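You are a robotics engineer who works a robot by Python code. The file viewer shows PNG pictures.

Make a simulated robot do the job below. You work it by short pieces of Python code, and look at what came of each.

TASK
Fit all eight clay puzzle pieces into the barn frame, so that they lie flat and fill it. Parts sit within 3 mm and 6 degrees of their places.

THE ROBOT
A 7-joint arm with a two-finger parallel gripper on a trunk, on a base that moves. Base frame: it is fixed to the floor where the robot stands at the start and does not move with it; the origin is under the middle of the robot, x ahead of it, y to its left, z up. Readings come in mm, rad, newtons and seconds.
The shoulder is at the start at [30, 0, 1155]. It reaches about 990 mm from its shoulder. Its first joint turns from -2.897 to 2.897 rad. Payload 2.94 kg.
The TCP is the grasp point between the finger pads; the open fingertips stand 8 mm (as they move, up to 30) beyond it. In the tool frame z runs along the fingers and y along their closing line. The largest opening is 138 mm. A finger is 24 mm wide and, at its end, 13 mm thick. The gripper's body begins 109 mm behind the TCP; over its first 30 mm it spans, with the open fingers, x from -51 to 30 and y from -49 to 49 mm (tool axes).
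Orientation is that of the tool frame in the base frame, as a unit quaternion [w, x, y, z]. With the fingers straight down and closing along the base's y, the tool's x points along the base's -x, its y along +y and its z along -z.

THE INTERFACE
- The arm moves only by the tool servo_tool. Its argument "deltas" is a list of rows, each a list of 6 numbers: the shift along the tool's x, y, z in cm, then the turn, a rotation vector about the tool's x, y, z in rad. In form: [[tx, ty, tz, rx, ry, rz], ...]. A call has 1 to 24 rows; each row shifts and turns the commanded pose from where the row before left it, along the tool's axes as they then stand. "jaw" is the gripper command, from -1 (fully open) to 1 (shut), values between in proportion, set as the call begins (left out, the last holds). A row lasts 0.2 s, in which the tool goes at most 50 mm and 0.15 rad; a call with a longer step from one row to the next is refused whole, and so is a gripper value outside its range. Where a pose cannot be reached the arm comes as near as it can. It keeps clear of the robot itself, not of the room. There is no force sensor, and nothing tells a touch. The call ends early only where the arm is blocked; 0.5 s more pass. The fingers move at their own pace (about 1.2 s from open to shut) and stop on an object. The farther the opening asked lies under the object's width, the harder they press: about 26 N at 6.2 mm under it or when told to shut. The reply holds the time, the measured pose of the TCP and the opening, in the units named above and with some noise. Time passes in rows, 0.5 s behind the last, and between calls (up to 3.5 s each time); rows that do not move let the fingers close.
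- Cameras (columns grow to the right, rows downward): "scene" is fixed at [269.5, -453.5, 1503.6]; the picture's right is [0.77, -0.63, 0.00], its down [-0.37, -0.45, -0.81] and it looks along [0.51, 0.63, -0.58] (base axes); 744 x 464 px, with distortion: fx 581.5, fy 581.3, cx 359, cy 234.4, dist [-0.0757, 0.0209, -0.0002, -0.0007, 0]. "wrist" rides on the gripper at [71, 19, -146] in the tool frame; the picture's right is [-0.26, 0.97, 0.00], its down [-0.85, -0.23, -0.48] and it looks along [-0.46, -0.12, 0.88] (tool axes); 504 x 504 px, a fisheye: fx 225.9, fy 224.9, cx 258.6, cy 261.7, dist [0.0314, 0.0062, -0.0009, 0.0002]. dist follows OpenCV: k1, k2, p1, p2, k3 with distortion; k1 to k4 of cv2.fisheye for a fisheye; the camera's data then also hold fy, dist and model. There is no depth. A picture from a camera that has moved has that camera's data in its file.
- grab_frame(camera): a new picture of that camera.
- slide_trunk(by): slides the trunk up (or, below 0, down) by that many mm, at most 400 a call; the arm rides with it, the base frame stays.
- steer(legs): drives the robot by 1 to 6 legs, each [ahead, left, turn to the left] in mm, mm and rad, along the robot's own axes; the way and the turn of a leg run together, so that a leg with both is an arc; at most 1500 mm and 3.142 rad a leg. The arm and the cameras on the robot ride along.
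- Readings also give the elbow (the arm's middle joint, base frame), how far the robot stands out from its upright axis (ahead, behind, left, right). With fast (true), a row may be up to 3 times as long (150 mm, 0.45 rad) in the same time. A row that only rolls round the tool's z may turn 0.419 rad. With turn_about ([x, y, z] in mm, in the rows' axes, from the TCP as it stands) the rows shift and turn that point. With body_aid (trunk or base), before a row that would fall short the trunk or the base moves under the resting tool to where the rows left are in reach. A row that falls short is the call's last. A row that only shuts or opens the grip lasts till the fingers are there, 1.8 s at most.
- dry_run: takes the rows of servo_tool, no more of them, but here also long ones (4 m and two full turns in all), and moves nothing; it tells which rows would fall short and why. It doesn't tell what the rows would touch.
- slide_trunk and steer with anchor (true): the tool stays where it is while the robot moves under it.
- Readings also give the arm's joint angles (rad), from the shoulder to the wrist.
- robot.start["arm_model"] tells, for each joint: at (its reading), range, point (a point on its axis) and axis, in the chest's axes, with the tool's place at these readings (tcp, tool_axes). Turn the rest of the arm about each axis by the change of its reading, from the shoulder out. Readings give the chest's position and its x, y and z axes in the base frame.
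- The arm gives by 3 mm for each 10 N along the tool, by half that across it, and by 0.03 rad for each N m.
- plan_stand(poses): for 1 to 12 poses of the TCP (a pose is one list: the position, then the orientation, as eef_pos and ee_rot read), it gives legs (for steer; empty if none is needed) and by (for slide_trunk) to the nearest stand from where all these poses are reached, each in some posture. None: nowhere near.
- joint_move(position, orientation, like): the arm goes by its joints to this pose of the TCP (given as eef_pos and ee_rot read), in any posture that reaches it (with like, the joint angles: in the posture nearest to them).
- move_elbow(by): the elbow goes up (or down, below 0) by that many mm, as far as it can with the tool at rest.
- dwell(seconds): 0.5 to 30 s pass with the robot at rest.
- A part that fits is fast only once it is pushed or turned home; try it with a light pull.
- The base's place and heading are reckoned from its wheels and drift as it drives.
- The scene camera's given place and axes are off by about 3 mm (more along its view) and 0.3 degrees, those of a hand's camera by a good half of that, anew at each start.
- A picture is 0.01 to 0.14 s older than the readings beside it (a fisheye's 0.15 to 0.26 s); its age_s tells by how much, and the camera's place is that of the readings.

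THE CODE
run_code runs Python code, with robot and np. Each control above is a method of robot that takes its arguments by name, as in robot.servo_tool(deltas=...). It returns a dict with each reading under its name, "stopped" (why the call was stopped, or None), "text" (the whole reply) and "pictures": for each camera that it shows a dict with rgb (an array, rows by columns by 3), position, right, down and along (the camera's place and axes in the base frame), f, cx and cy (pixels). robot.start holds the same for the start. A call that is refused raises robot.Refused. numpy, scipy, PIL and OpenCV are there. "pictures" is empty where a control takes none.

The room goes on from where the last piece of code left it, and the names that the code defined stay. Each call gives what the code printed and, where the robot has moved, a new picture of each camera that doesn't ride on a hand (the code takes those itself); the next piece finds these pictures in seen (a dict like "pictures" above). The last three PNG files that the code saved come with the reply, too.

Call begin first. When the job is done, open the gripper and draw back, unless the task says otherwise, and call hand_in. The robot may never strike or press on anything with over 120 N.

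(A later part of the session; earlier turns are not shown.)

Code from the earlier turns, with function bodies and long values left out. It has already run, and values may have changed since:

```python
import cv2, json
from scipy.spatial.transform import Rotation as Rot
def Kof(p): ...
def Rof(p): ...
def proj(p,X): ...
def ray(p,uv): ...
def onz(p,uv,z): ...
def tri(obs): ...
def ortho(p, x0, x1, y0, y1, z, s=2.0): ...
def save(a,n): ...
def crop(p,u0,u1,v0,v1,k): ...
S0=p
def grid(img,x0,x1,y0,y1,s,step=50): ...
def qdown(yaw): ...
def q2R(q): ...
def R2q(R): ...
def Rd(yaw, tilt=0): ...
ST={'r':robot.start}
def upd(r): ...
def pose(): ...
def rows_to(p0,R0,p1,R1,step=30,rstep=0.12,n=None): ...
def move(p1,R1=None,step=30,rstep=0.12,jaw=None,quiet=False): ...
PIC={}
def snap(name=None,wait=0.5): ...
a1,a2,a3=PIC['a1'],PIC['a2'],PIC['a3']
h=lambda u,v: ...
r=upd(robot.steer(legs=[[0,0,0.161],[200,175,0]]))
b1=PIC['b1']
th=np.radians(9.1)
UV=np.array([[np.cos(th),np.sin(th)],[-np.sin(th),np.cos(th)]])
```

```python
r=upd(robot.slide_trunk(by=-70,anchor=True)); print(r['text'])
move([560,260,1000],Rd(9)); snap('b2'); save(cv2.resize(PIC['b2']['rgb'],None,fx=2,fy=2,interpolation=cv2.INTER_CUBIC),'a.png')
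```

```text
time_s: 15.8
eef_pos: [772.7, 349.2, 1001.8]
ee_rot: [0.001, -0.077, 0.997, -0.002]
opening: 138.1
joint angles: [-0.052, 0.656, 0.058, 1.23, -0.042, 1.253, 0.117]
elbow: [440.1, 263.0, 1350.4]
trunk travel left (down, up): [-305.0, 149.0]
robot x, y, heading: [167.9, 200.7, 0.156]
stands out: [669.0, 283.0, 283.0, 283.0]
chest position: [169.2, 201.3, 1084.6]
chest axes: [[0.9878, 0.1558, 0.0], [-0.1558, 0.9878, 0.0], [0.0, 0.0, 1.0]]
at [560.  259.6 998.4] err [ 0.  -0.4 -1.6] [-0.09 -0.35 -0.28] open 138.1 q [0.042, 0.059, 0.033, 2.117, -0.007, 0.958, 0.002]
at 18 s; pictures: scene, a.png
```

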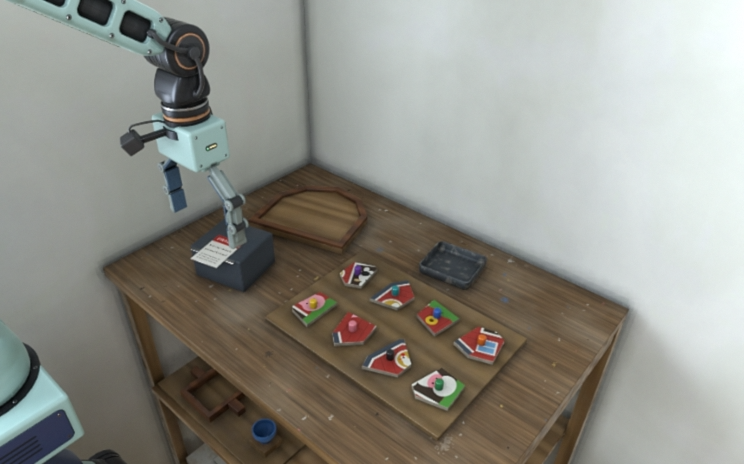

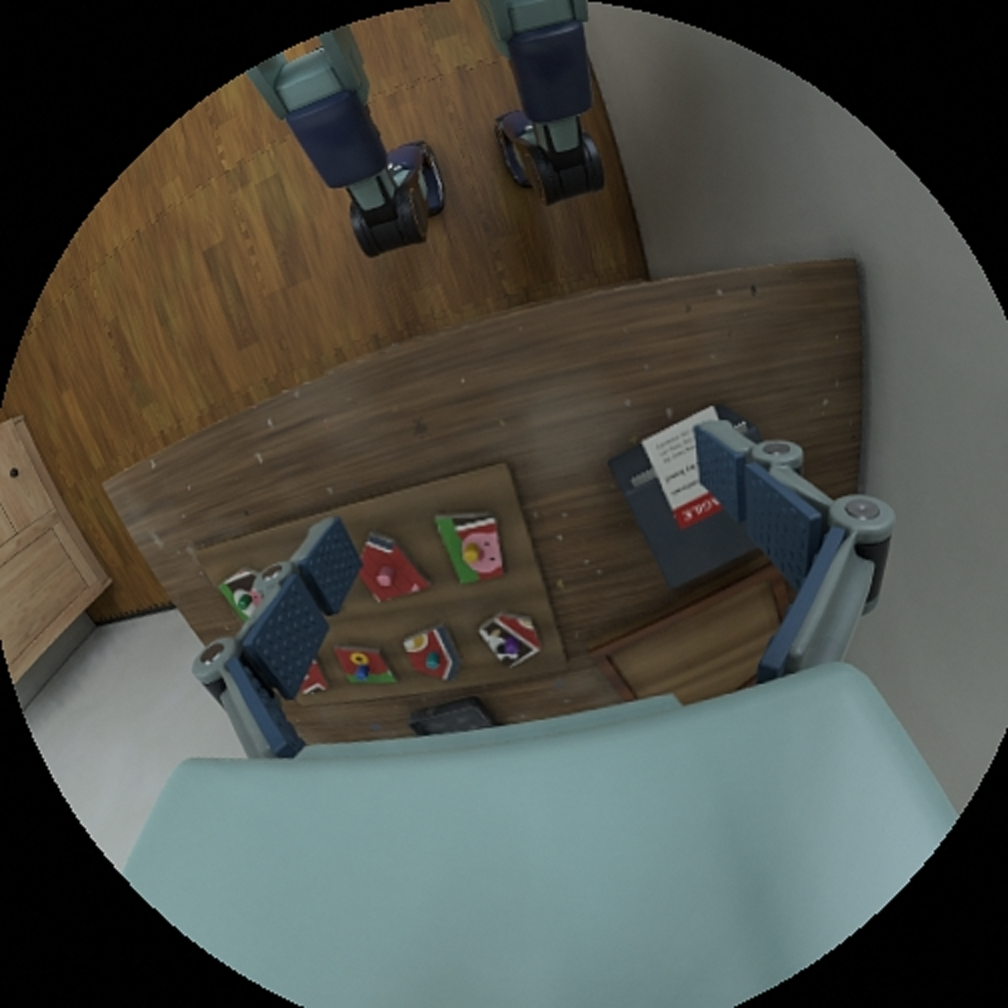

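```python
b2=PIC['b2']
print([(UV@onz(b2,h(395,252),z)[:2]).round() for z in (300,400,500)])
print('edge',[ (UV@onz(b2,h(*uv),760)[:2]).round() for uv in [(250,405),(450,327),(650,281)]])
r=upd(robot.steer(legs=[[37,14,0]])); print(r['text'])
snap('b3'); b3=PIC['b3']; save(cv2.resize(PIC['b3']['rgb'],None,fx=2,fy=2,interpolation=cv2.INTER_CUBIC),'a.png')
```

```text
[array([372.,   1.]), array([390.,  24.]), array([408.,  46.])]
edge [array([530., -80.]), array([530., 128.]), array([533., 297.])]
time_s: 19.4
eef_pos: [593.3, 279.2, 998.5]
ee_rot: [0.002, -0.075, 0.997, -0.003]
opening: 138.1
joint angles: [0.04, 0.065, 0.033, 2.112, -0.009, 0.963, 0.003]
elbow: [288.7, 232.6, 1442.5]
trunk travel left (down, up): [-305.0, 149.0]
robot x, y, heading: [203.5, 222.3, 0.153]
stands out: [446.0, 283.0, 283.0, 283.0]
chest position: [202.8, 222.0, 1084.6]
chest axes: [[0.9878, 0.1559, -0.0003], [-0.1559, 0.9878, -0.0001], [0.0003, 0.0002, 1.0]]
at 20 s; pictures: scene, a.png
```

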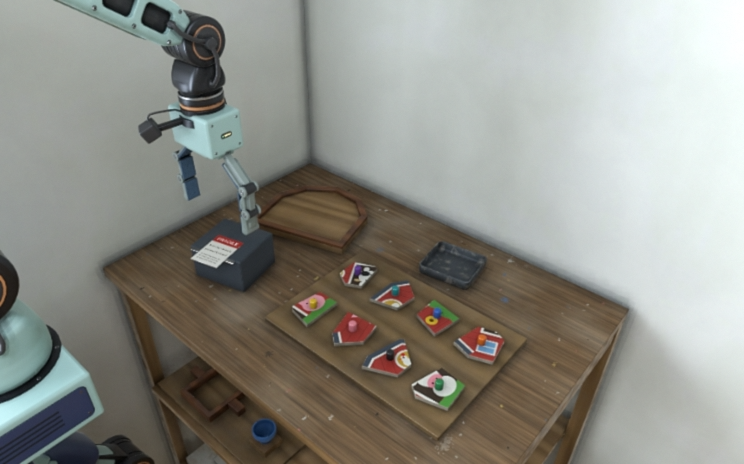

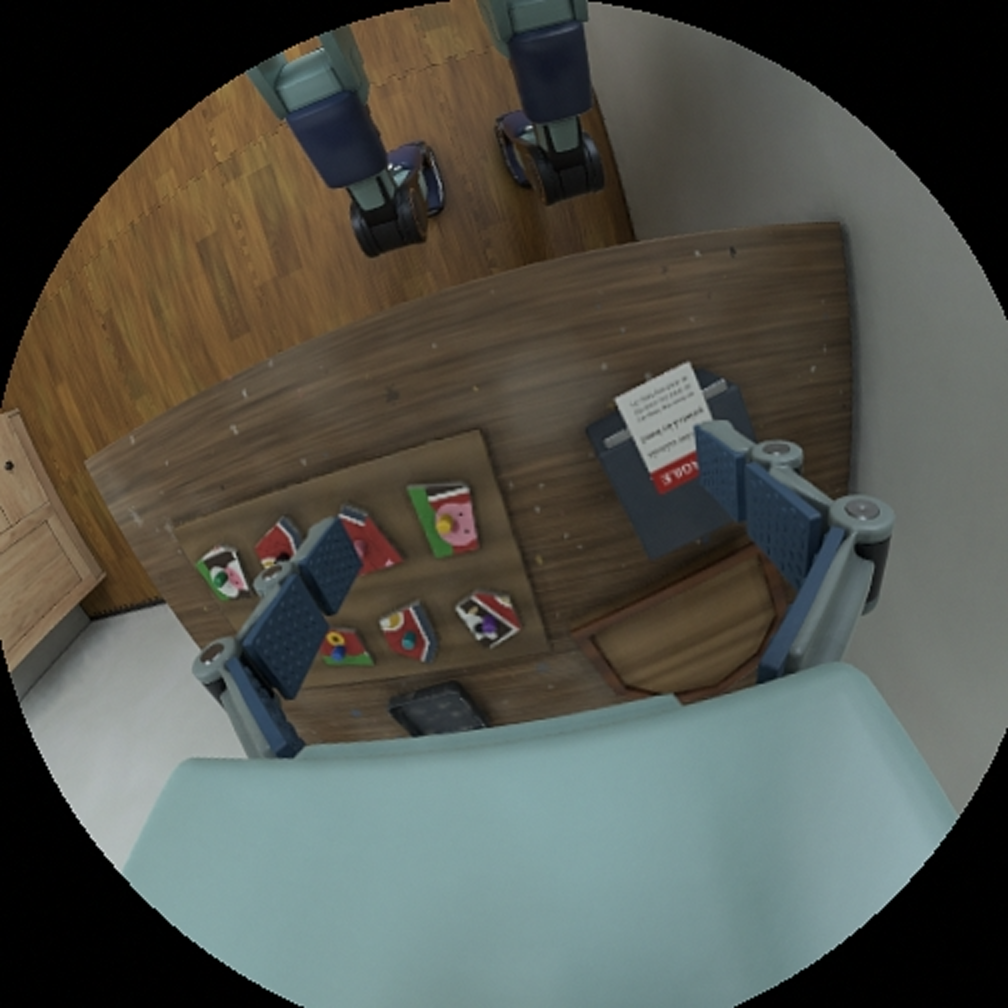

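```python
def snapn(name,n=3):
    upd(robot.dwell(seconds=0.6))
    L=[];T=[];Rs=[]
    for i in range(n):
        g=robot.grab_frame(camera='wrist'); L.append(g['pictures']['wrist'])
        if i<n-1: upd(robot.dwell(seconds=0.5))
        T.append(pose()[0]); Rs.append(pose()[1])
    pw=dict(L[-1]); pw['rgb']=np.clip(np.mean([l['rgb'].astype(np.float32) for l in L],0)+.5,0,255).astype(np.uint8)
    for k in ('position','right','down','along'): pw[k]=np.mean([l[k] for l in L],0)
    pw['tcp']=np.mean(T,0); pw['Rt']=Rot.from_matrix(Rs).mean().as_matrix(); pw['all']=[(l['position'],l['along']) for l in L]; pw['q']=ST['r']['joint angles']; pw['open']=ST['r']['opening']
    PIC[name]=pw; return pw
def big(p,n,k=2): save(cv2.resize(p['rgb'],None,fx=k,fy=k,interpolation=cv2.INTER_CUBIC),n)
move([740,150,900],Rd(0)); move([740,150,835],Rd(0))
pw=snapn('s1',4); print(pw['all']); big(pw,'a.png',3)
save(grid(ortho(pw,640,900,0,290,772,4),640,900,0,290,4,20),'b.png')
```

```text
at [741.3 151.1 902. ] err [1.3 1.1 2. ] [0.11 0.   0.34] open 138.1 q [0.257, 0.571, -0.066, 1.693, 0.049, 0.88, -0.192]
at [739.6 148.7 833.2] err [-0.4 -1.3 -1.8] [ 0.11  0.23 -0.23] open 138.1 q [0.262, 0.684, -0.061, 1.726, 0.059, 0.735, -0.192]
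[(array([669.5, 168.3, 978.6]), array([ 0.4574, -0.1257, -0.8803])), (array([669.5, 168.3, 978.6]), array([ 0.4573, -0.1257, -0.8803])), (array([669.5, 168.3, 978.6]), array([ 0.4573, -0.1257, -0.8803])), (array([669.5, 168.3, 978.6]), array([ 0.4573, -0.1257, -0.8804]))]
at 25 s; pictures: scene, a.png, b.png
```

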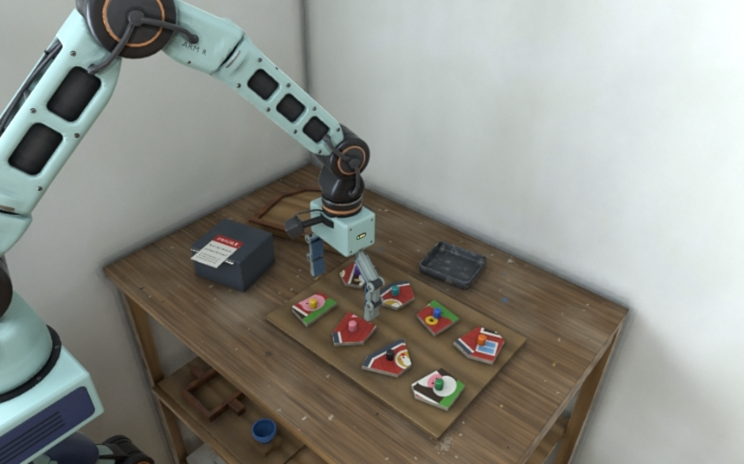

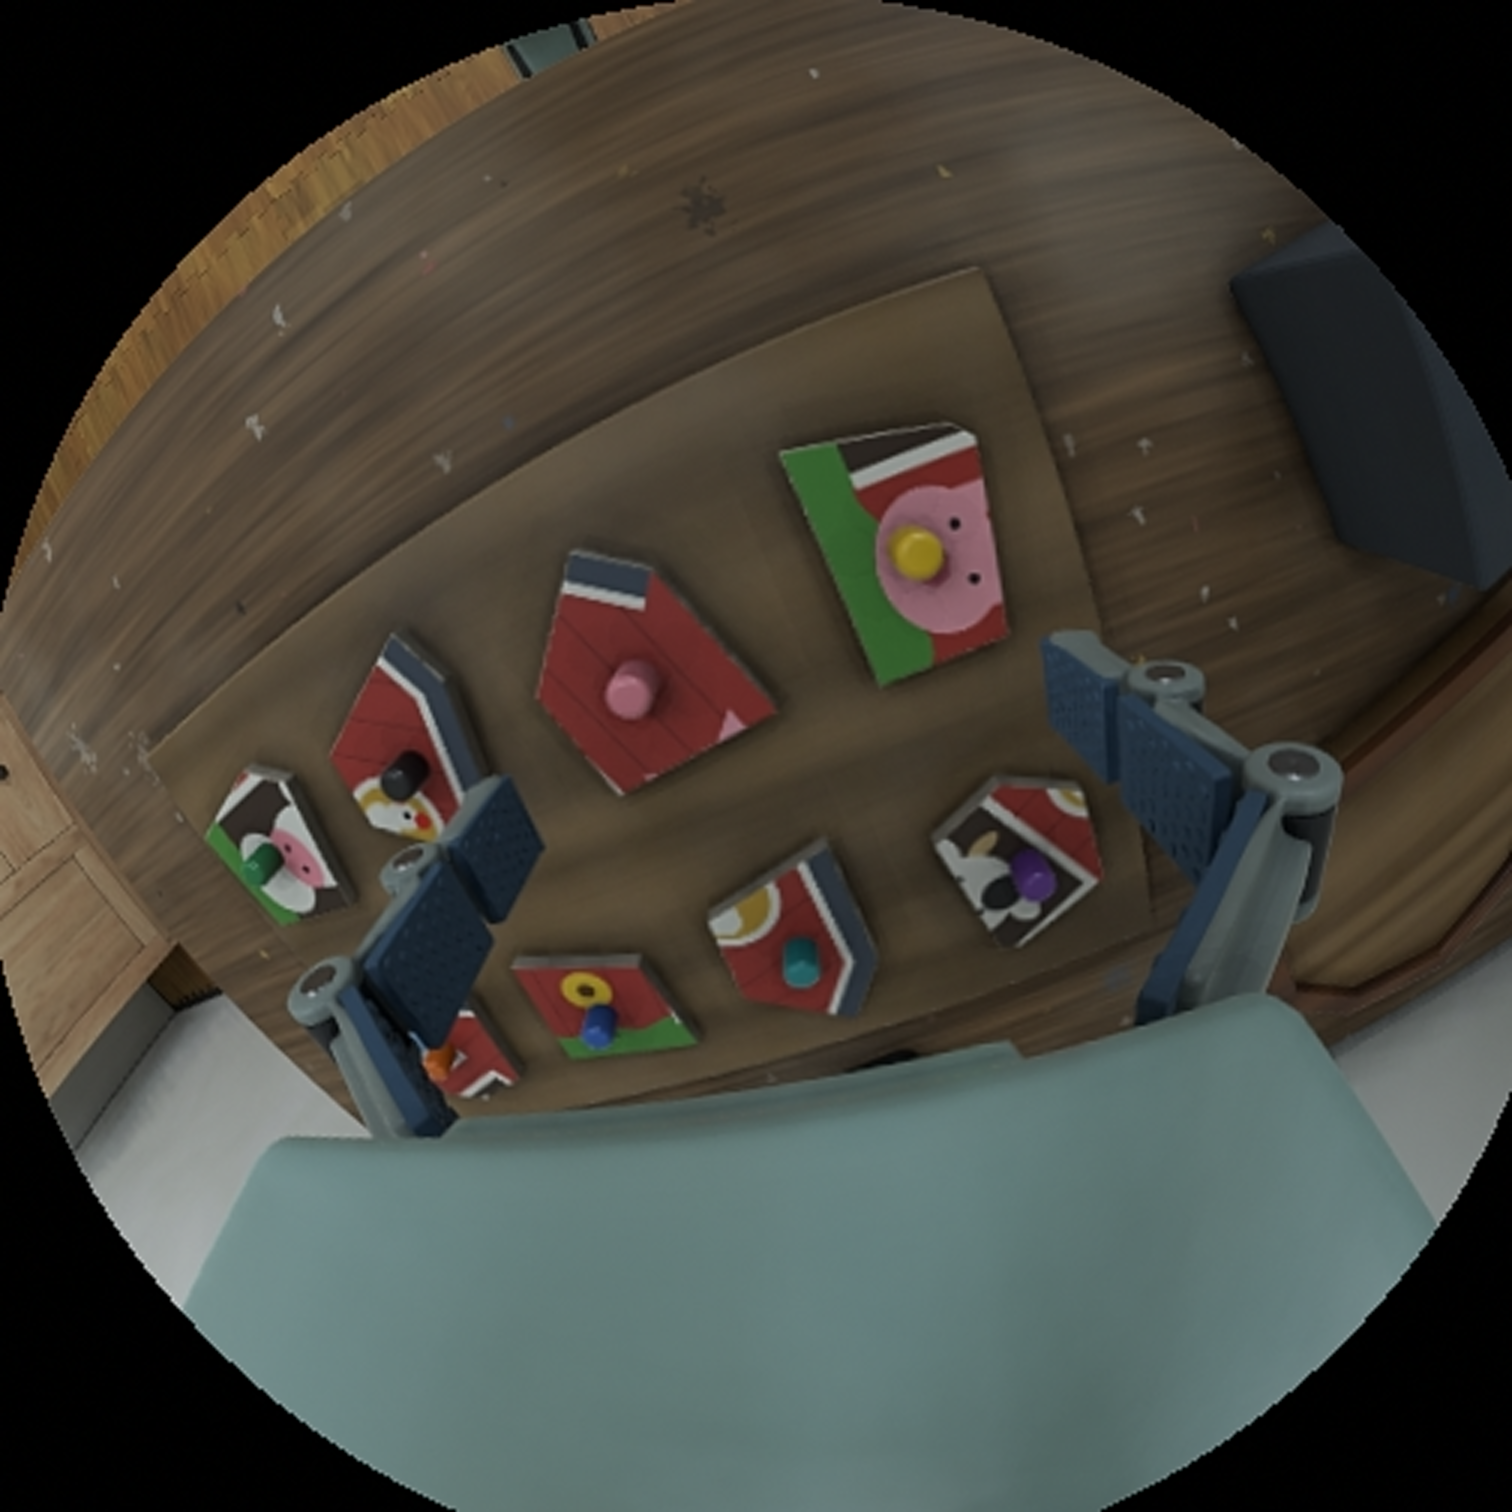

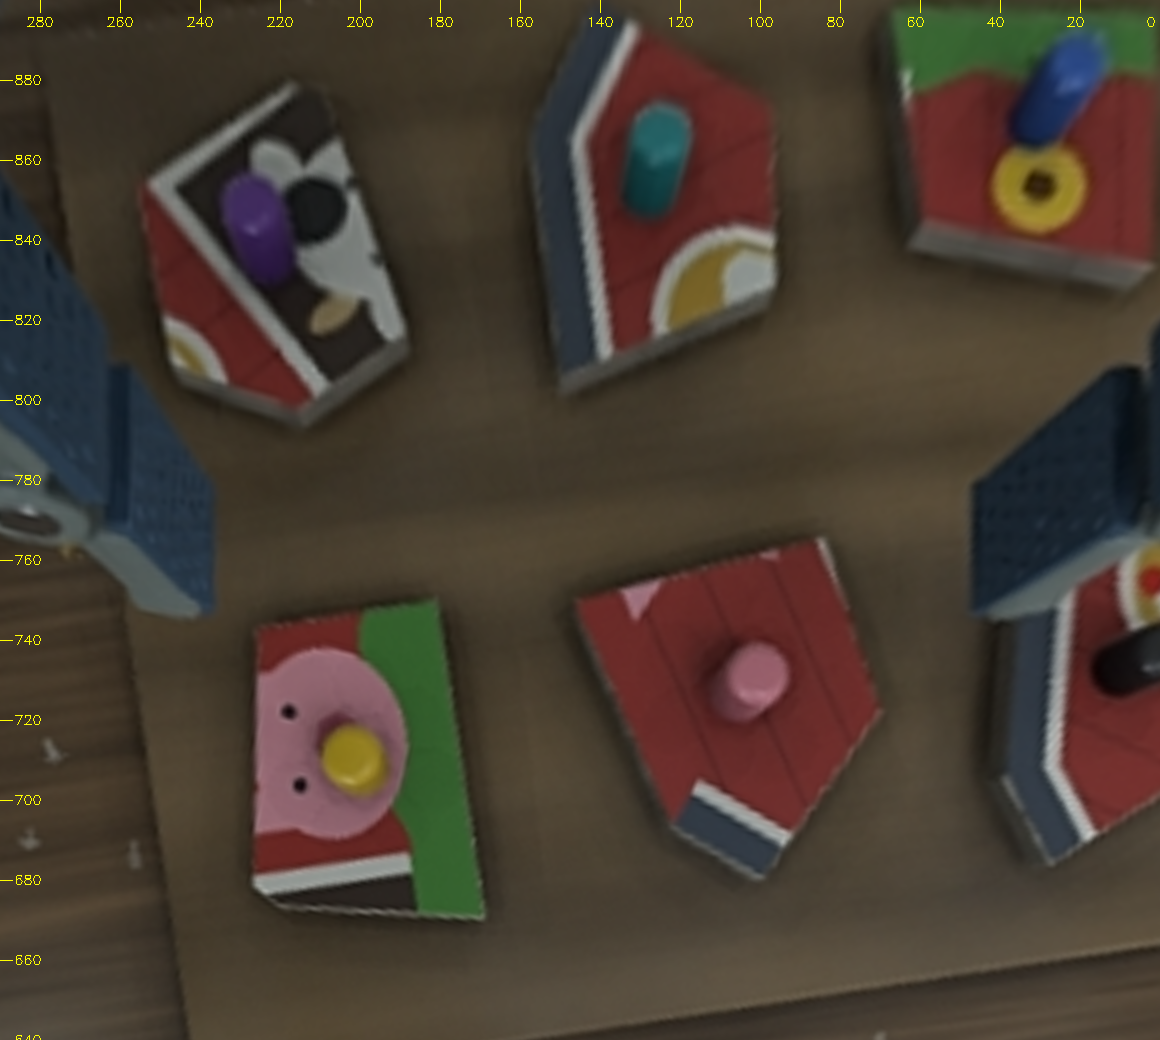

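```python
SH=np.array([232.5,226.7,1084.6])
CAM=np.array([71,19,-146.])
def wristd(p,R): return np.linalg.norm(np.array(p)-272*R[:,2]-SH)
def camto(cx,cy,zt,yaw,tilt=0):
    R=Rd(yaw,tilt); o=R@CAM; p=np.array([cx-o[0],cy-o[1],zt]); return p,R
views=[(705,200,835,0,0),(720,108,835,0,0),(730,15,835,-15,0),(740,-78,835,-30,0),(820,-50,840,-25,20),(835,35,840,-15,20),(835,125,840,-10,15),(830,215,840,-10,15),
 (800,60,845,60,0),(820,170,845,-70,0),(790,40,845,-100,0),(800,140,850,110,0),(760,-20,845,50,0),(700,60,900,0,10),(760,120,930,-40,-10)]
for v in views:
    p,R=camto(*v); print(v,p.round(),round(wristd(p,R)))
```

```text
(705, 200, 835, 0, 0) [776. 181. 835.] 546
(720, 108, 835, 0, 0) [791.  89. 835.] 576
(730, 15, 835, -15, 0) [794. -22. 835.] 614
(740, -78, 835, -30, 0) [ 792. -130.  835.] 664
(820, -50, 840, -25, 20) [ 918. -117.  840.] 673
(835, 35, 840, -15, 20) [943. -14. 840.] 657
(835, 125, 840, -10, 15) [936.  88. 840.] 647
(830, 215, 840, -10, 15) [931. 178. 840.] 631
(800, 60, 845, 60, 0) [852. 112. 845.] 631
(820, 170, 845, -70, 0) [826.  97. 845.] 609
(790, 40, 845, -100, 0) [759. -27. 845.] 585
(800, 140, 850, 110, 0) [794. 213. 850.] 562
(760, -20, 845, 50, 0) [820.  22. 845.] 623
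(700, 60, 900, 0, 10) [795.  41. 900.] 554
(760, 120, 930, -40, -10) [782.  77. 930.] 623
at 25 s; pictures: none, as the robot has not moved
```

```python
for i,v in enumerate(views):
    p,R=camto(*v); r=move(p,R)
    if r.get('stopped'): break
    snapn('p%d'%i,3)
def sheet(L,nc,k=1):
    L=[cv2.resize(a,None,fx=k,fy=k,interpolation=cv2.INTER_CUBIC) if k!=1 else a for a in L]
    while len(L)%nc: L.append(np.zeros_like(L[0]))
    return np.vstack([np.hstack(L[i:i+nc]) for i in range(0,len(L),nc)])
save(sheet([PIC['p%d'%i]['rgb'][:400] for i in range(len(views))],4),'a.png')
```

```text
at [774.4 181.2 834. ] err [-1.6  0.2 -1. ] [ 0.    0.23 -0.23] open 138.1 q [0.195, 0.75, -0.061, 1.592, 0.058, 0.805, -0.119]
at [791.1  89.7 835.8] err [0.1 0.7 0.8] [ 0.   -0.23  0.  ] open 138.1 q [0.358, 0.813, -0.059, 1.457, 0.058, 0.867, -0.278]
at [796.  -21.6 834.4] err [ 2.3  0.1 -0.6] [0.26 0.2  0.52] open 138.1 q [0.508, 0.927, -0.115, 1.239, 0.113, 0.986, -0.232]
at [ 791.6 -130.5  837.6] err [-0.4 -0.5  2.6] [ 0.11 -0.03 -0.13] open 138.1 q [0.649, 1.075, -0.171, 0.944, 0.169, 1.134, -0.122]
at [ 918.8 -116.7  837.5] err [ 1.1 -0.2 -2.5] [-0.39  0.02 -0.06] open 138.1 q [0.564, 1.136, -0.143, 0.864, 0.176, 0.801, -0.108]
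at [942.1 -12.3 840.9] err [-0.7  1.2  0.9] [ 0.29  0.2  -0.37] open 138.1 q [0.447, 1.065, -0.094, 0.993, 0.154, 0.745, -0.15]
at [937.5  86.6 840.3] err [ 1.  -1.2  0.3] [-0.28 -0.1  -0.22] open 138.1 q [0.3, 1.025, -0.103, 1.059, 0.119, 0.798, -0.08]
at [931.  178.1 840.4] err [-0.5  0.3  0.4] [-0.35 -0.19  0.24] open 138.1 q [0.14, 0.969, -0.131, 1.178, 0.103, 0.74, 0.061]
at [850.6 111.5 844.4] err [-1.4 -0.5 -0.6] [ 0.11 -0.2  -0.16] open 138.1 q [0.433, 0.951, 0.169, 1.169, -0.155, 1.031, -1.143]
at [827.4  97.8 844. ] err [ 1.  1. -1.] [-0.15  0.39  0.04] open 138.1 q [0.178, 0.915, -0.325, 1.281, 0.302, 0.997, 0.827]
at [758.2 -25.9 845.6] err [-0.8  0.7  0.6] [ 0.15 -0.18 -0.55] open 138.1 q [0.326, 0.862, -0.442, 1.421, 0.414, 0.946, 1.038]
at [786.5 170.4 847.2] err [ -7.1 -42.8  -2.8] [-0.12  0.23 26.72] open 138.1 q [-0.501, 1.534, -1.621, 1.538, 1.534, 1.621, 3.012]
at [786.3 170.1 847.5] err [-33.9 147.9   2.5] [6.000e-02 1.700e-01 8.682e+01] open 138.1 q [-0.499, 1.532, -1.62, 1.536, 1.532, 1.621, 3.011]
at [786.3 170.1 847.5] err [ -9.  129.1 -52.5] [-11.79   4.87 136.41] open 138.1 q [-0.499, 1.532, -1.62, 1.536, 1.532, 1.621, 3.011]
at [786.3 170.1 847.5] err [  4.4  93.3 -82.5] [ 11.76 -10.13 176.14] open 138.1 q [-0.499, 1.532, -1.62, 1.536, 1.532, 1.621, 3.011]
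at 72 s; pictures: scene
```

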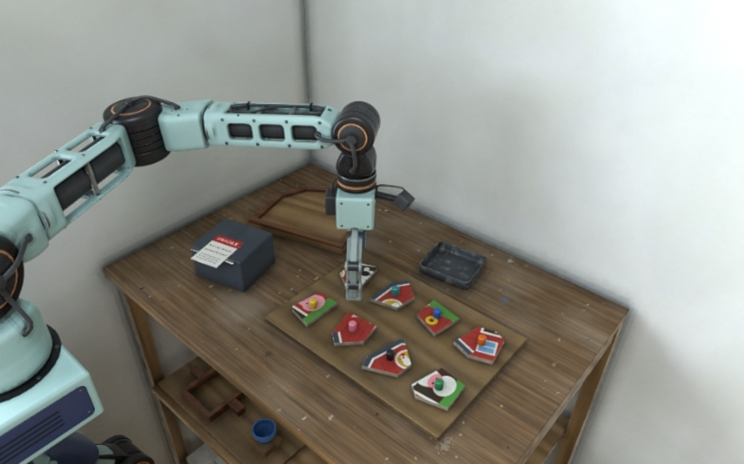

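```python
print(ST['r']['text'])
print(UV@np.array(ST['r']['elbow'][:2]))
import os; print([(f,os.path.getsize(f)) for f in os.listdir('.')])
save(sheet([PIC['p%d'%i]['rgb'][:400] for i in range(12)],3),'a.png')
```

```text
time_s: 72.3
eef_pos: [786.3, 170.1, 847.6]
ee_rot: [0.001, 0.93, -0.368, -0.001]
opening: 138.1
joint angles: [-0.499, 1.532, -1.62, 1.536, 1.532, 1.621, 3.011]
elbow: [536.6, 417.1, 1100.1]
trunk travel left (down, up): [-305.0, 149.0]
robot x, y, heading: [203.6, 222.4, 0.153]
stands out: [646.0, 283.0, 283.0, 283.0]
chest position: [202.4, 221.7, 1085.4]
chest axes: [[0.9878, 0.1559, 0.0], [-0.1559, 0.9878, 0.0], [0.0, 0.0, 1.0]]
[595.81397855 326.98267991]
[('a1.png', 858031), ('now.json', 27), ('.link', 12288), ('a3.png', 867739), ('a2.png', 795312), ('.new', 27), ('a.png', 3578998), ('.mark', 0), ('w.png', 832123), ('.shown', 4096), ('printed.txt', 0), ('pics', 4096), ('b.png', 729614)]
at 72 s; pictures: a.png
```

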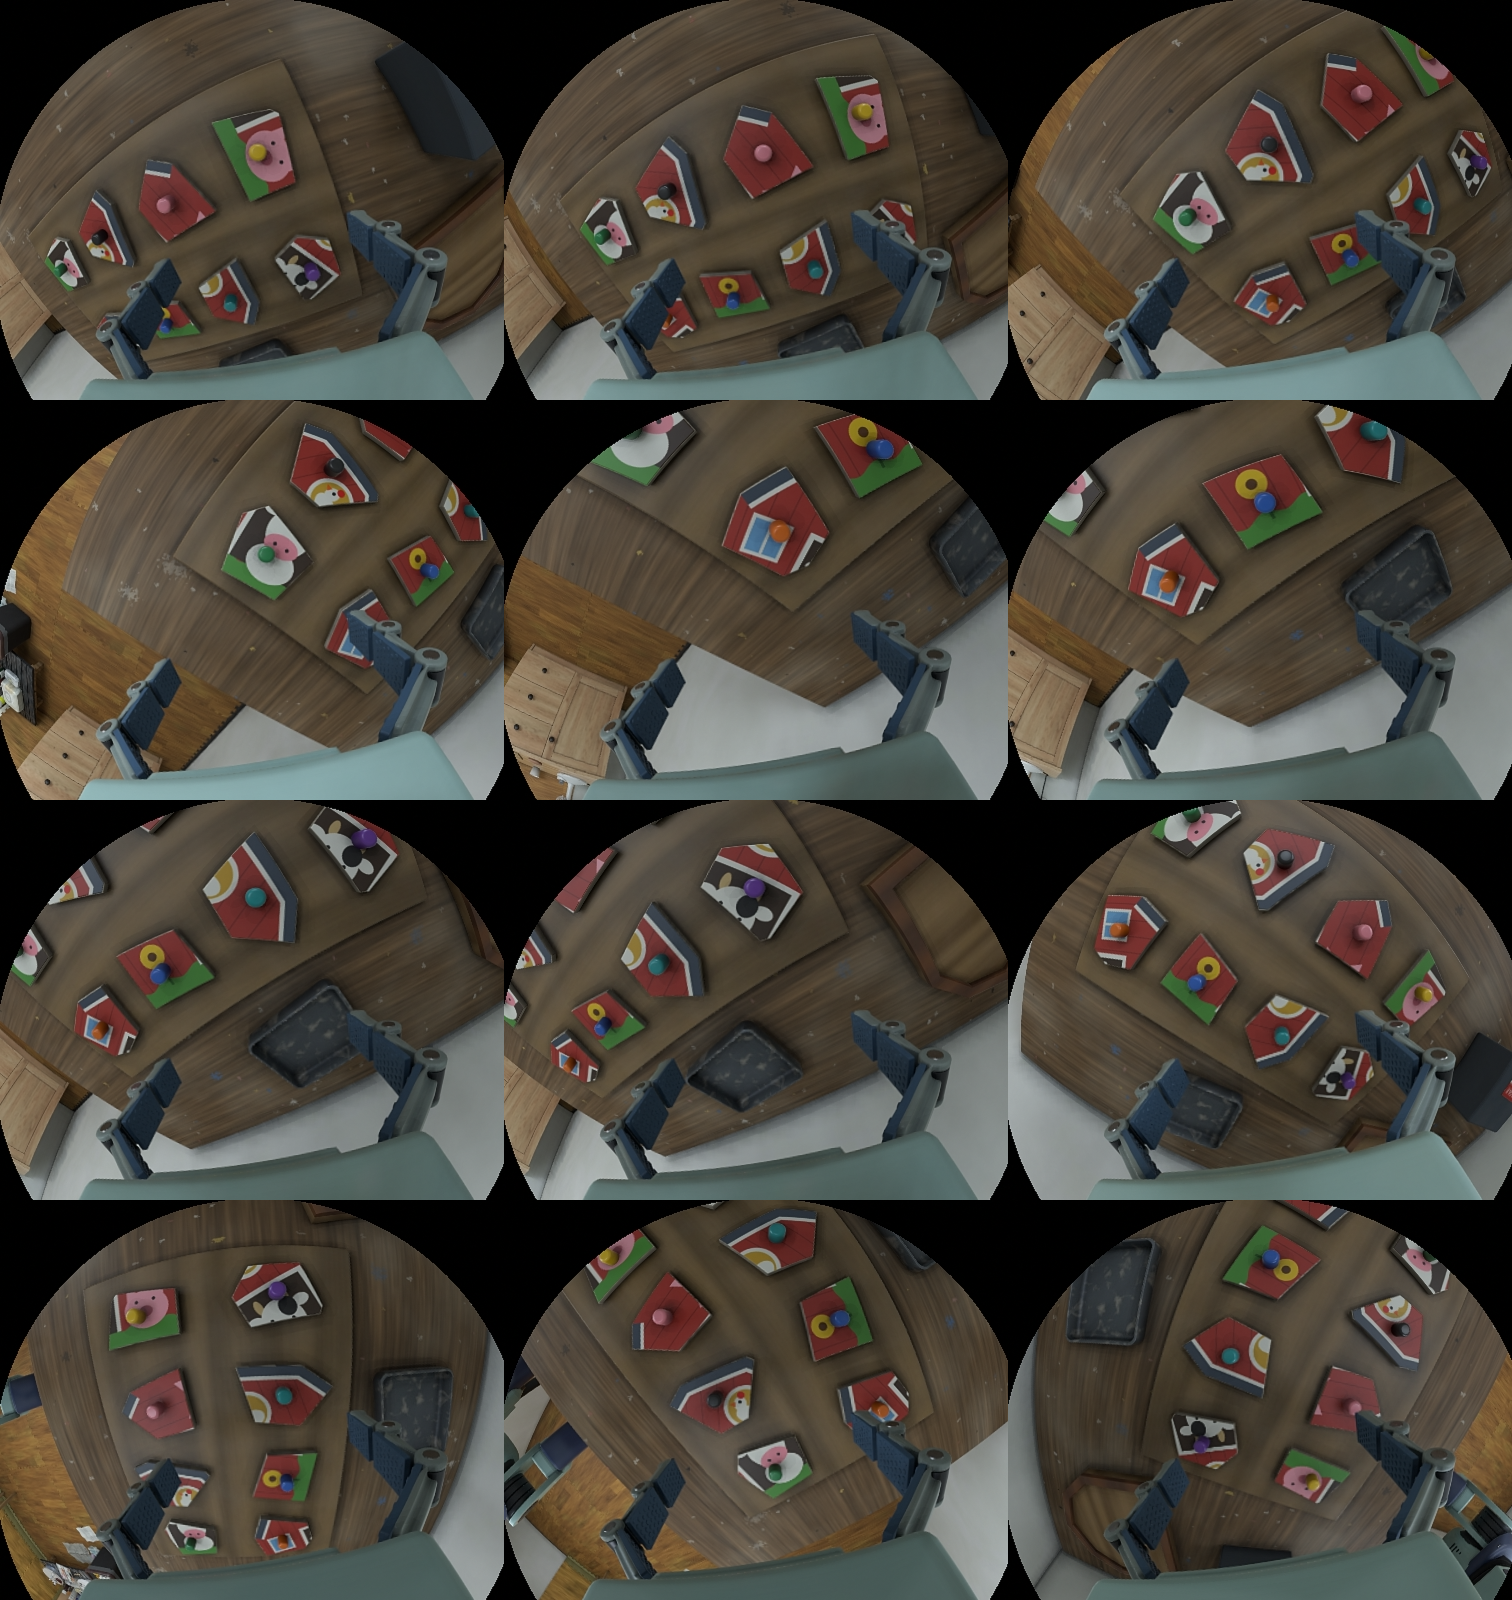

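```python
for k in ('p12','p13','p14'): PIC.pop(k)
ST['yaw']=-223.
def yt(R,near):
    # yaw from closing axis, tilt about it
    y=R[:,1]; yaw=np.degrees(np.arctan2(-y[0],y[1])); yaw+=360*np.round((near-yaw)/360)
    d=np.array([np.cos(np.radians(yaw)),np.sin(np.radians(yaw)),0])
    return yaw,np.degrees(np.arctan2(R[:,2]@d,-R[2,2]))
def path_rows(p0,R0,way,step=30,rstep=0.12):
    rows=[]
    for p1,R1 in way:
        rows+=rows_to(p0,R0,p1,R1,n=1); p0,R0=p1,R1
    return rows
def go(p1,yaw=None,tilt=None,step=30,rstep=0.11,jaw=None,quiet=False,R1=None,dry=False):
    p0,R0=pose(); p1=np.array(p1,float); y0,t0=yt(R0,ST['yaw'])
    if R1 is not None: yaw,tilt=yt(R1,y0 if yaw is None else yaw)
    if yaw is None: yaw=y0
    if tilt is None: tilt=t0
    if R1 is None: R1=Rd(yaw,tilt)
    E0=Rot.from_matrix(Rd(y0,t0).T@R0).as_rotvec(); E1=Rot.from_matrix(Rd(yaw,tilt).T@R1).as_rotvec()
    n=max(1,int(np.ceil(max(np.linalg.norm(p1-p0)/step,np.radians(np.hypot(yaw-y0,tilt-t0))/rstep))))
    way=[(p0+(p1-p0)*s,Rd(y0+(yaw-y0)*s,t0+(tilt-t0)*s)@Rot.from_rotvec(E0*(1-s)+E1*s).as_matrix()) for s in np.arange(1,n+1)/n]
    rows=path_rows(p0,R0,way)
    if dry: return robot.dry_run(deltas=rows[:24])
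    ST['ok']=True
    for i in range(0,len(rows),24):
        kw={} if jaw is None else {'jaw':jaw}
        r=upd(robot.servo_tool(deltas=rows[i:i+24],**kw))
        j=min(i+24,n)-1
        ST['yaw']=yt(pose()[1],y0+(yaw-y0)*(j+1)/n)[0]
        if r.get('stopped') or np.linalg.norm(pose()[0]-way[j][0])>8:
            ST['ok']=False; print(r['text']); raise RuntimeError('move fell short')
    p,R=pose()
    if not quiet: print('at',p,'err',(p-p1).round(1),np.degrees(Rot.from_matrix(R@R1.T).as_rotvec()).round(2),'open',r['opening'],'q',r['joint angles'],'elb',r['elbow'])
    return r
go([770,150,880],-150,0); snapn('p12',3)
go([790,120,880],-40,0); snapn('p13',3)
```

```text
at [770.4 150.2 880.8] err [0.4 0.2 0.8] [-0.11 -0.03  0.27] open 138.1 q [-0.49, 1.454, -1.641, 1.585, 1.452, 1.637, 1.667] elb [539.7, 414.0, 1122.1]
at [791.7 121.3 878.6] err [ 1.7  1.3 -1.4] [-0.11  0.04  0.12] open 138.1 q [-0.386, 1.407, -1.564, 1.468, 1.405, 1.581, -0.23] elb [555.9, 379.1, 1140.7]
at 82 s; pictures: scene
```

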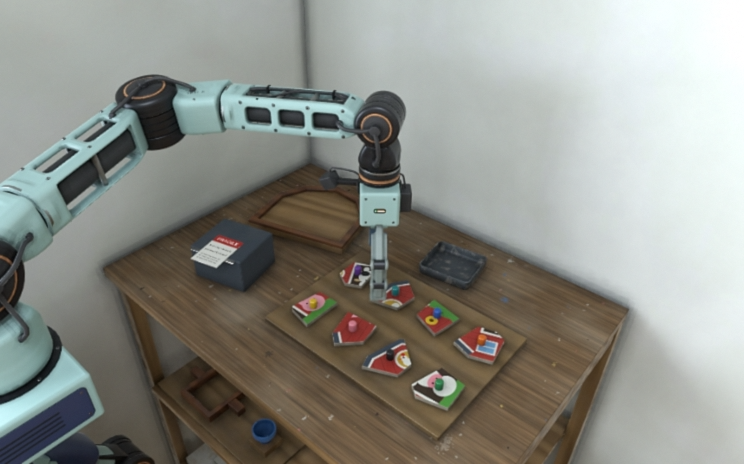

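```python
r=upd(robot.move_elbow(by=220)); print(r['text'])
for i,v in [(14,(760,-20,845,50,0)),(15,(800,140,850,110,0)),(16,(700,60,900,0,10))]:
    p,R=camto(*v); go(p,v[3],v[4]); snapn('p%d'%i,3)
```

```text
time_s: 84.7
eef_pos: [792.2, 121.6, 878.6]
ee_rot: [-0.001, 0.343, 0.939, -0.001]
opening: 138.1
joint angles: [0.178, 0.749, -0.248, 1.468, 0.204, 0.953, 0.374]
elbow: [501.5, 215.0, 1324.3]
out of reach, approached as far as the arm can: row 1
trunk travel left (down, up): [-305.0, 149.0]
robot x, y, heading: [203.6, 222.4, 0.153]
stands out: [641.0, 283.0, 283.0, 283.0]
chest position: [202.2, 222.1, 1084.9]
chest axes: [[0.9878, 0.1559, 0.0], [-0.1559, 0.9878, -0.0001], [0.0, 0.0001, 1.0]]
at [819.2  22.1 845.2] err [-1.  -0.1  0.2] [0.31 0.15 0.31] open 138.1 q [0.553, 0.927, 0.112, 1.208, -0.105, 1.016, -1.15] elb [518.9, 108.9, 1274.7]
at [793.2 213.3 852. ] err [-0.4  0.1  2. ] [-0.29 -0.22 -0.05] open 138.1 q [0.414, 0.782, 0.351, 1.525, -0.326, 0.888, -1.712] elb [501.7, 165.5, 1317.5]
at [795.7  39.3 901. ] err [ 0.4 -1.7  1. ] [0.29 0.02 0.6 ] open 138.1 q [0.476, 0.66, -0.044, 1.546, 0.131, 0.777, -0.445] elb [467.1, 146.0, 1349.1]
at 99 s; pictures: scene
```

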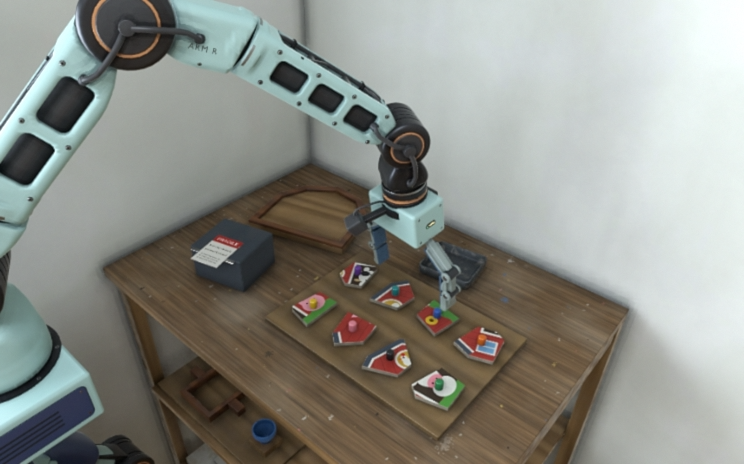

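```python
fv=[(800,300,860,5,15),(850,370,840,10,22),(850,440,840,18,22),(810,490,860,12,15),(870,450,850,-70,0),(905,450,850,-130,-10),(860,400,930,10,20),(860,340,850,80,0)]
for v in fv:
    p,R=camto(*v); print(v,p.round(),round(wristd(p,R)),(UV@p[:2]).round())
for i,v in enumerate(fv):
    p,R=camto(*v)
    assert wristd(p,R)<700
    go(p,v[3],v[4]); snapn('f%d'%i,3)
save(sheet([PIC['f%d'%i]['rgb'][:400] for i in range(len(fv))],3),'a.png')
```

```text
(800, 300, 860, 5, 15) [908. 290. 860.] 609 [942. 143.]
(850, 370, 840, 10, 22) [972. 372. 840.] 652 [1019.  214.]
(850, 440, 840, 18, 22) [970. 459. 840.] 672 [1031.  300.]
(810, 490, 860, 12, 15) [918. 494. 860.] 667 [984. 342.]
(870, 450, 850, -70, 0) [876. 377. 850.] 662 [925. 233.]
(905, 450, 850, -130, -10) [862. 428. 850.] 622 [919. 286.]
(860, 400, 930, 10, 20) [978. 402. 930.] 681 [1029.  242.]
(860, 340, 850, 80, 0) [891. 407. 850.] 684 [944. 261.]
at [910.2 289.5 858.5] err [ 2.6 -0.8 -1.5] [-0.14  0.27 -0.51] open 138.1 q [0.019, 0.887, -0.07, 1.272, 0.073, 0.73, -0.03] elb [530.0, 265.9, 1282.7]
at [971.3 374.9 841.8] err [-0.7  2.7  1.8] [-0.45  0.09  0.08] open 138.1 q [-0.075, 1.054, -0.059, 1.023, 0.052, 0.684, 0.002] elb [551.9, 300.1, 1235.6]
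at [972.4 459.8 839.5] err [ 1.9  0.6 -0.5] [ 0.06 -0.18 -0.05] open 138.1 q [-0.155, 1.129, -0.023, 0.876, 0.033, 0.749, -0.024] elb [556.1, 330.6, 1207.5]
at [918.5 491.4 859.8] err [ 0.5 -2.1 -0.2] [-0.36 -0.29 -0.24] open 138.1 q [-0.274, 1.058, -0.089, 0.929, 0.026, 0.895, 0.178] elb [535.9, 362.2, 1232.9]
at [876.1 377.4 850.5] err [-0.3  0.6  0.5] [ 0.41 -0.01  0.2 ] open 138.1 q [-0.213, 1.059, -0.312, 0.962, 0.304, 1.159, 1.304] elb [547.1, 335.2, 1234.2]
at [861.8 428.9 847.7] err [ 0.   0.8 -2.3] [-0.26  0.15 -0.53] open 138.1 q [-0.36, 0.967, -0.445, 1.211, 0.574, 0.942, 2.227] elb [511.5, 370.8, 1263.3]
at [975.5 401.1 932.6] err [-2.7 -0.4  2.6] [-0.05 -0.12  0.24] open 138.1 q [-0.138, 1.023, -0.145, 0.812, 0.126, 0.963, 0.01] elb [543.5, 315.6, 1241.9]
at [892.8 407.1 850.1] err [1.8 0.5 0.1] [ 0.16 -0.01  0.18] open 138.1 q [-0.098, 1.148, 0.031, 0.757, -0.028, 1.236, -1.124] elb [563.4, 311.7, 1203.9]
at 131 s; pictures: scene, a.png
```

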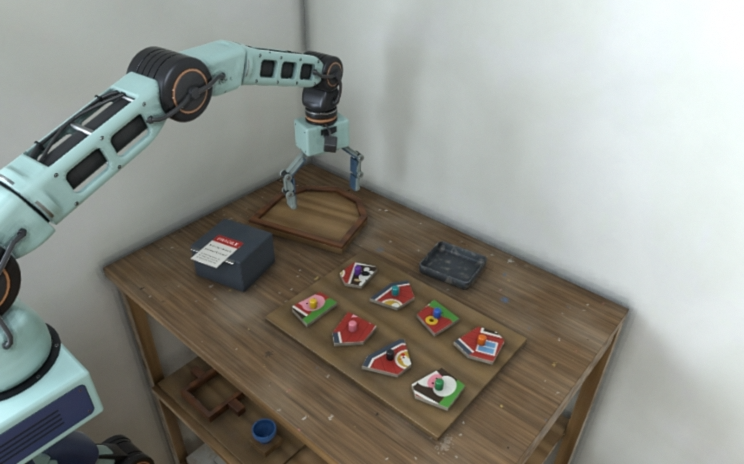

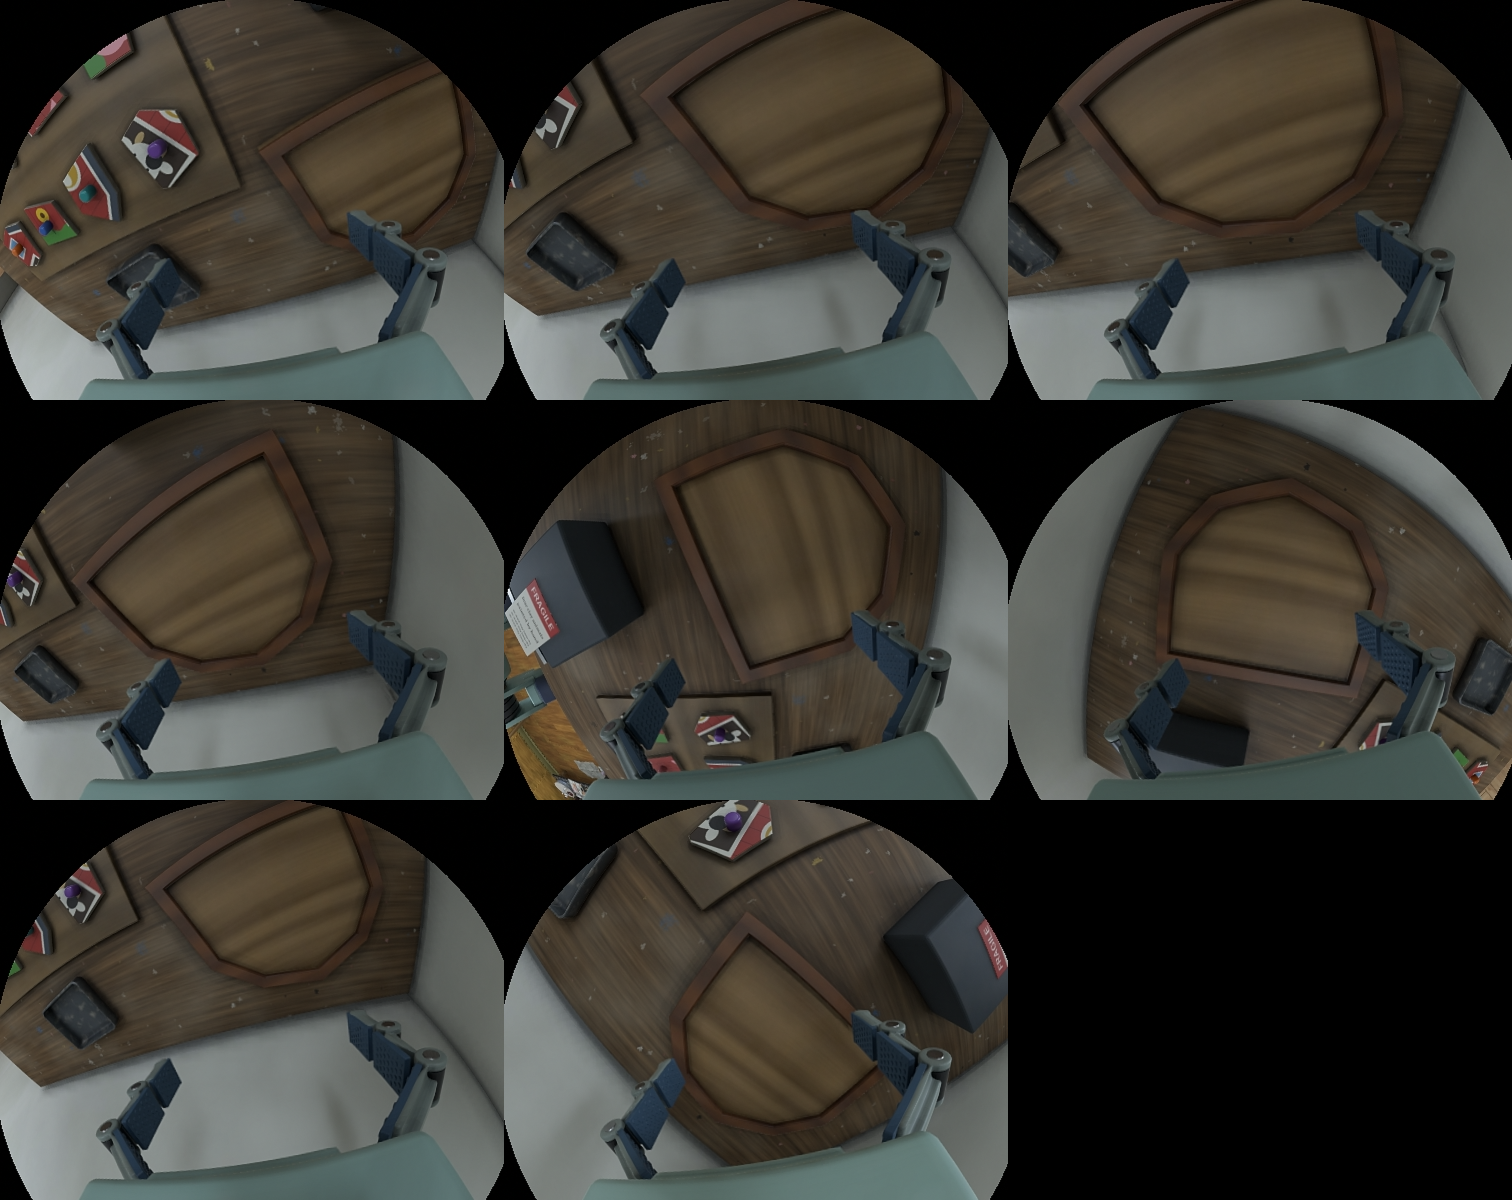

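```python
names=['yellow','pink','black','green','orange','blue','teal','purple']
C0=dict(yellow=(708,200),pink=(724,108),black=(735,10),green=(748,-80),orange=(868,-62),blue=(862,30),teal=(850,122),purple=(837,220))
best=dict(zip(names,['p0','p1','p2','p3','p4','p5','p6','p7']))
def bright(a,g=1.5): return np.clip(a.astype(np.float32)*g,0,255).astype(np.uint8)
L=[]
for n in names:
    cx,cy=C0[n]; o=bright(ortho(PIC[best[n]],cx-55,cx+55,cy-55,cy+55,773,6)); L.append(grid(o,cx-55,cx+55,cy-55,cy+55,6,10))
save(sheet(L[:4],2),'a.png'); save(sheet(L[4:],2),'b.png')
save(grid(bright(ortho(PIC['f4'],740,1010,290,580,778,5),2),740,1010,290,580,5,20),'c.png')
```

```text
at 131 s; pictures: a.png, b.png, c.png
```

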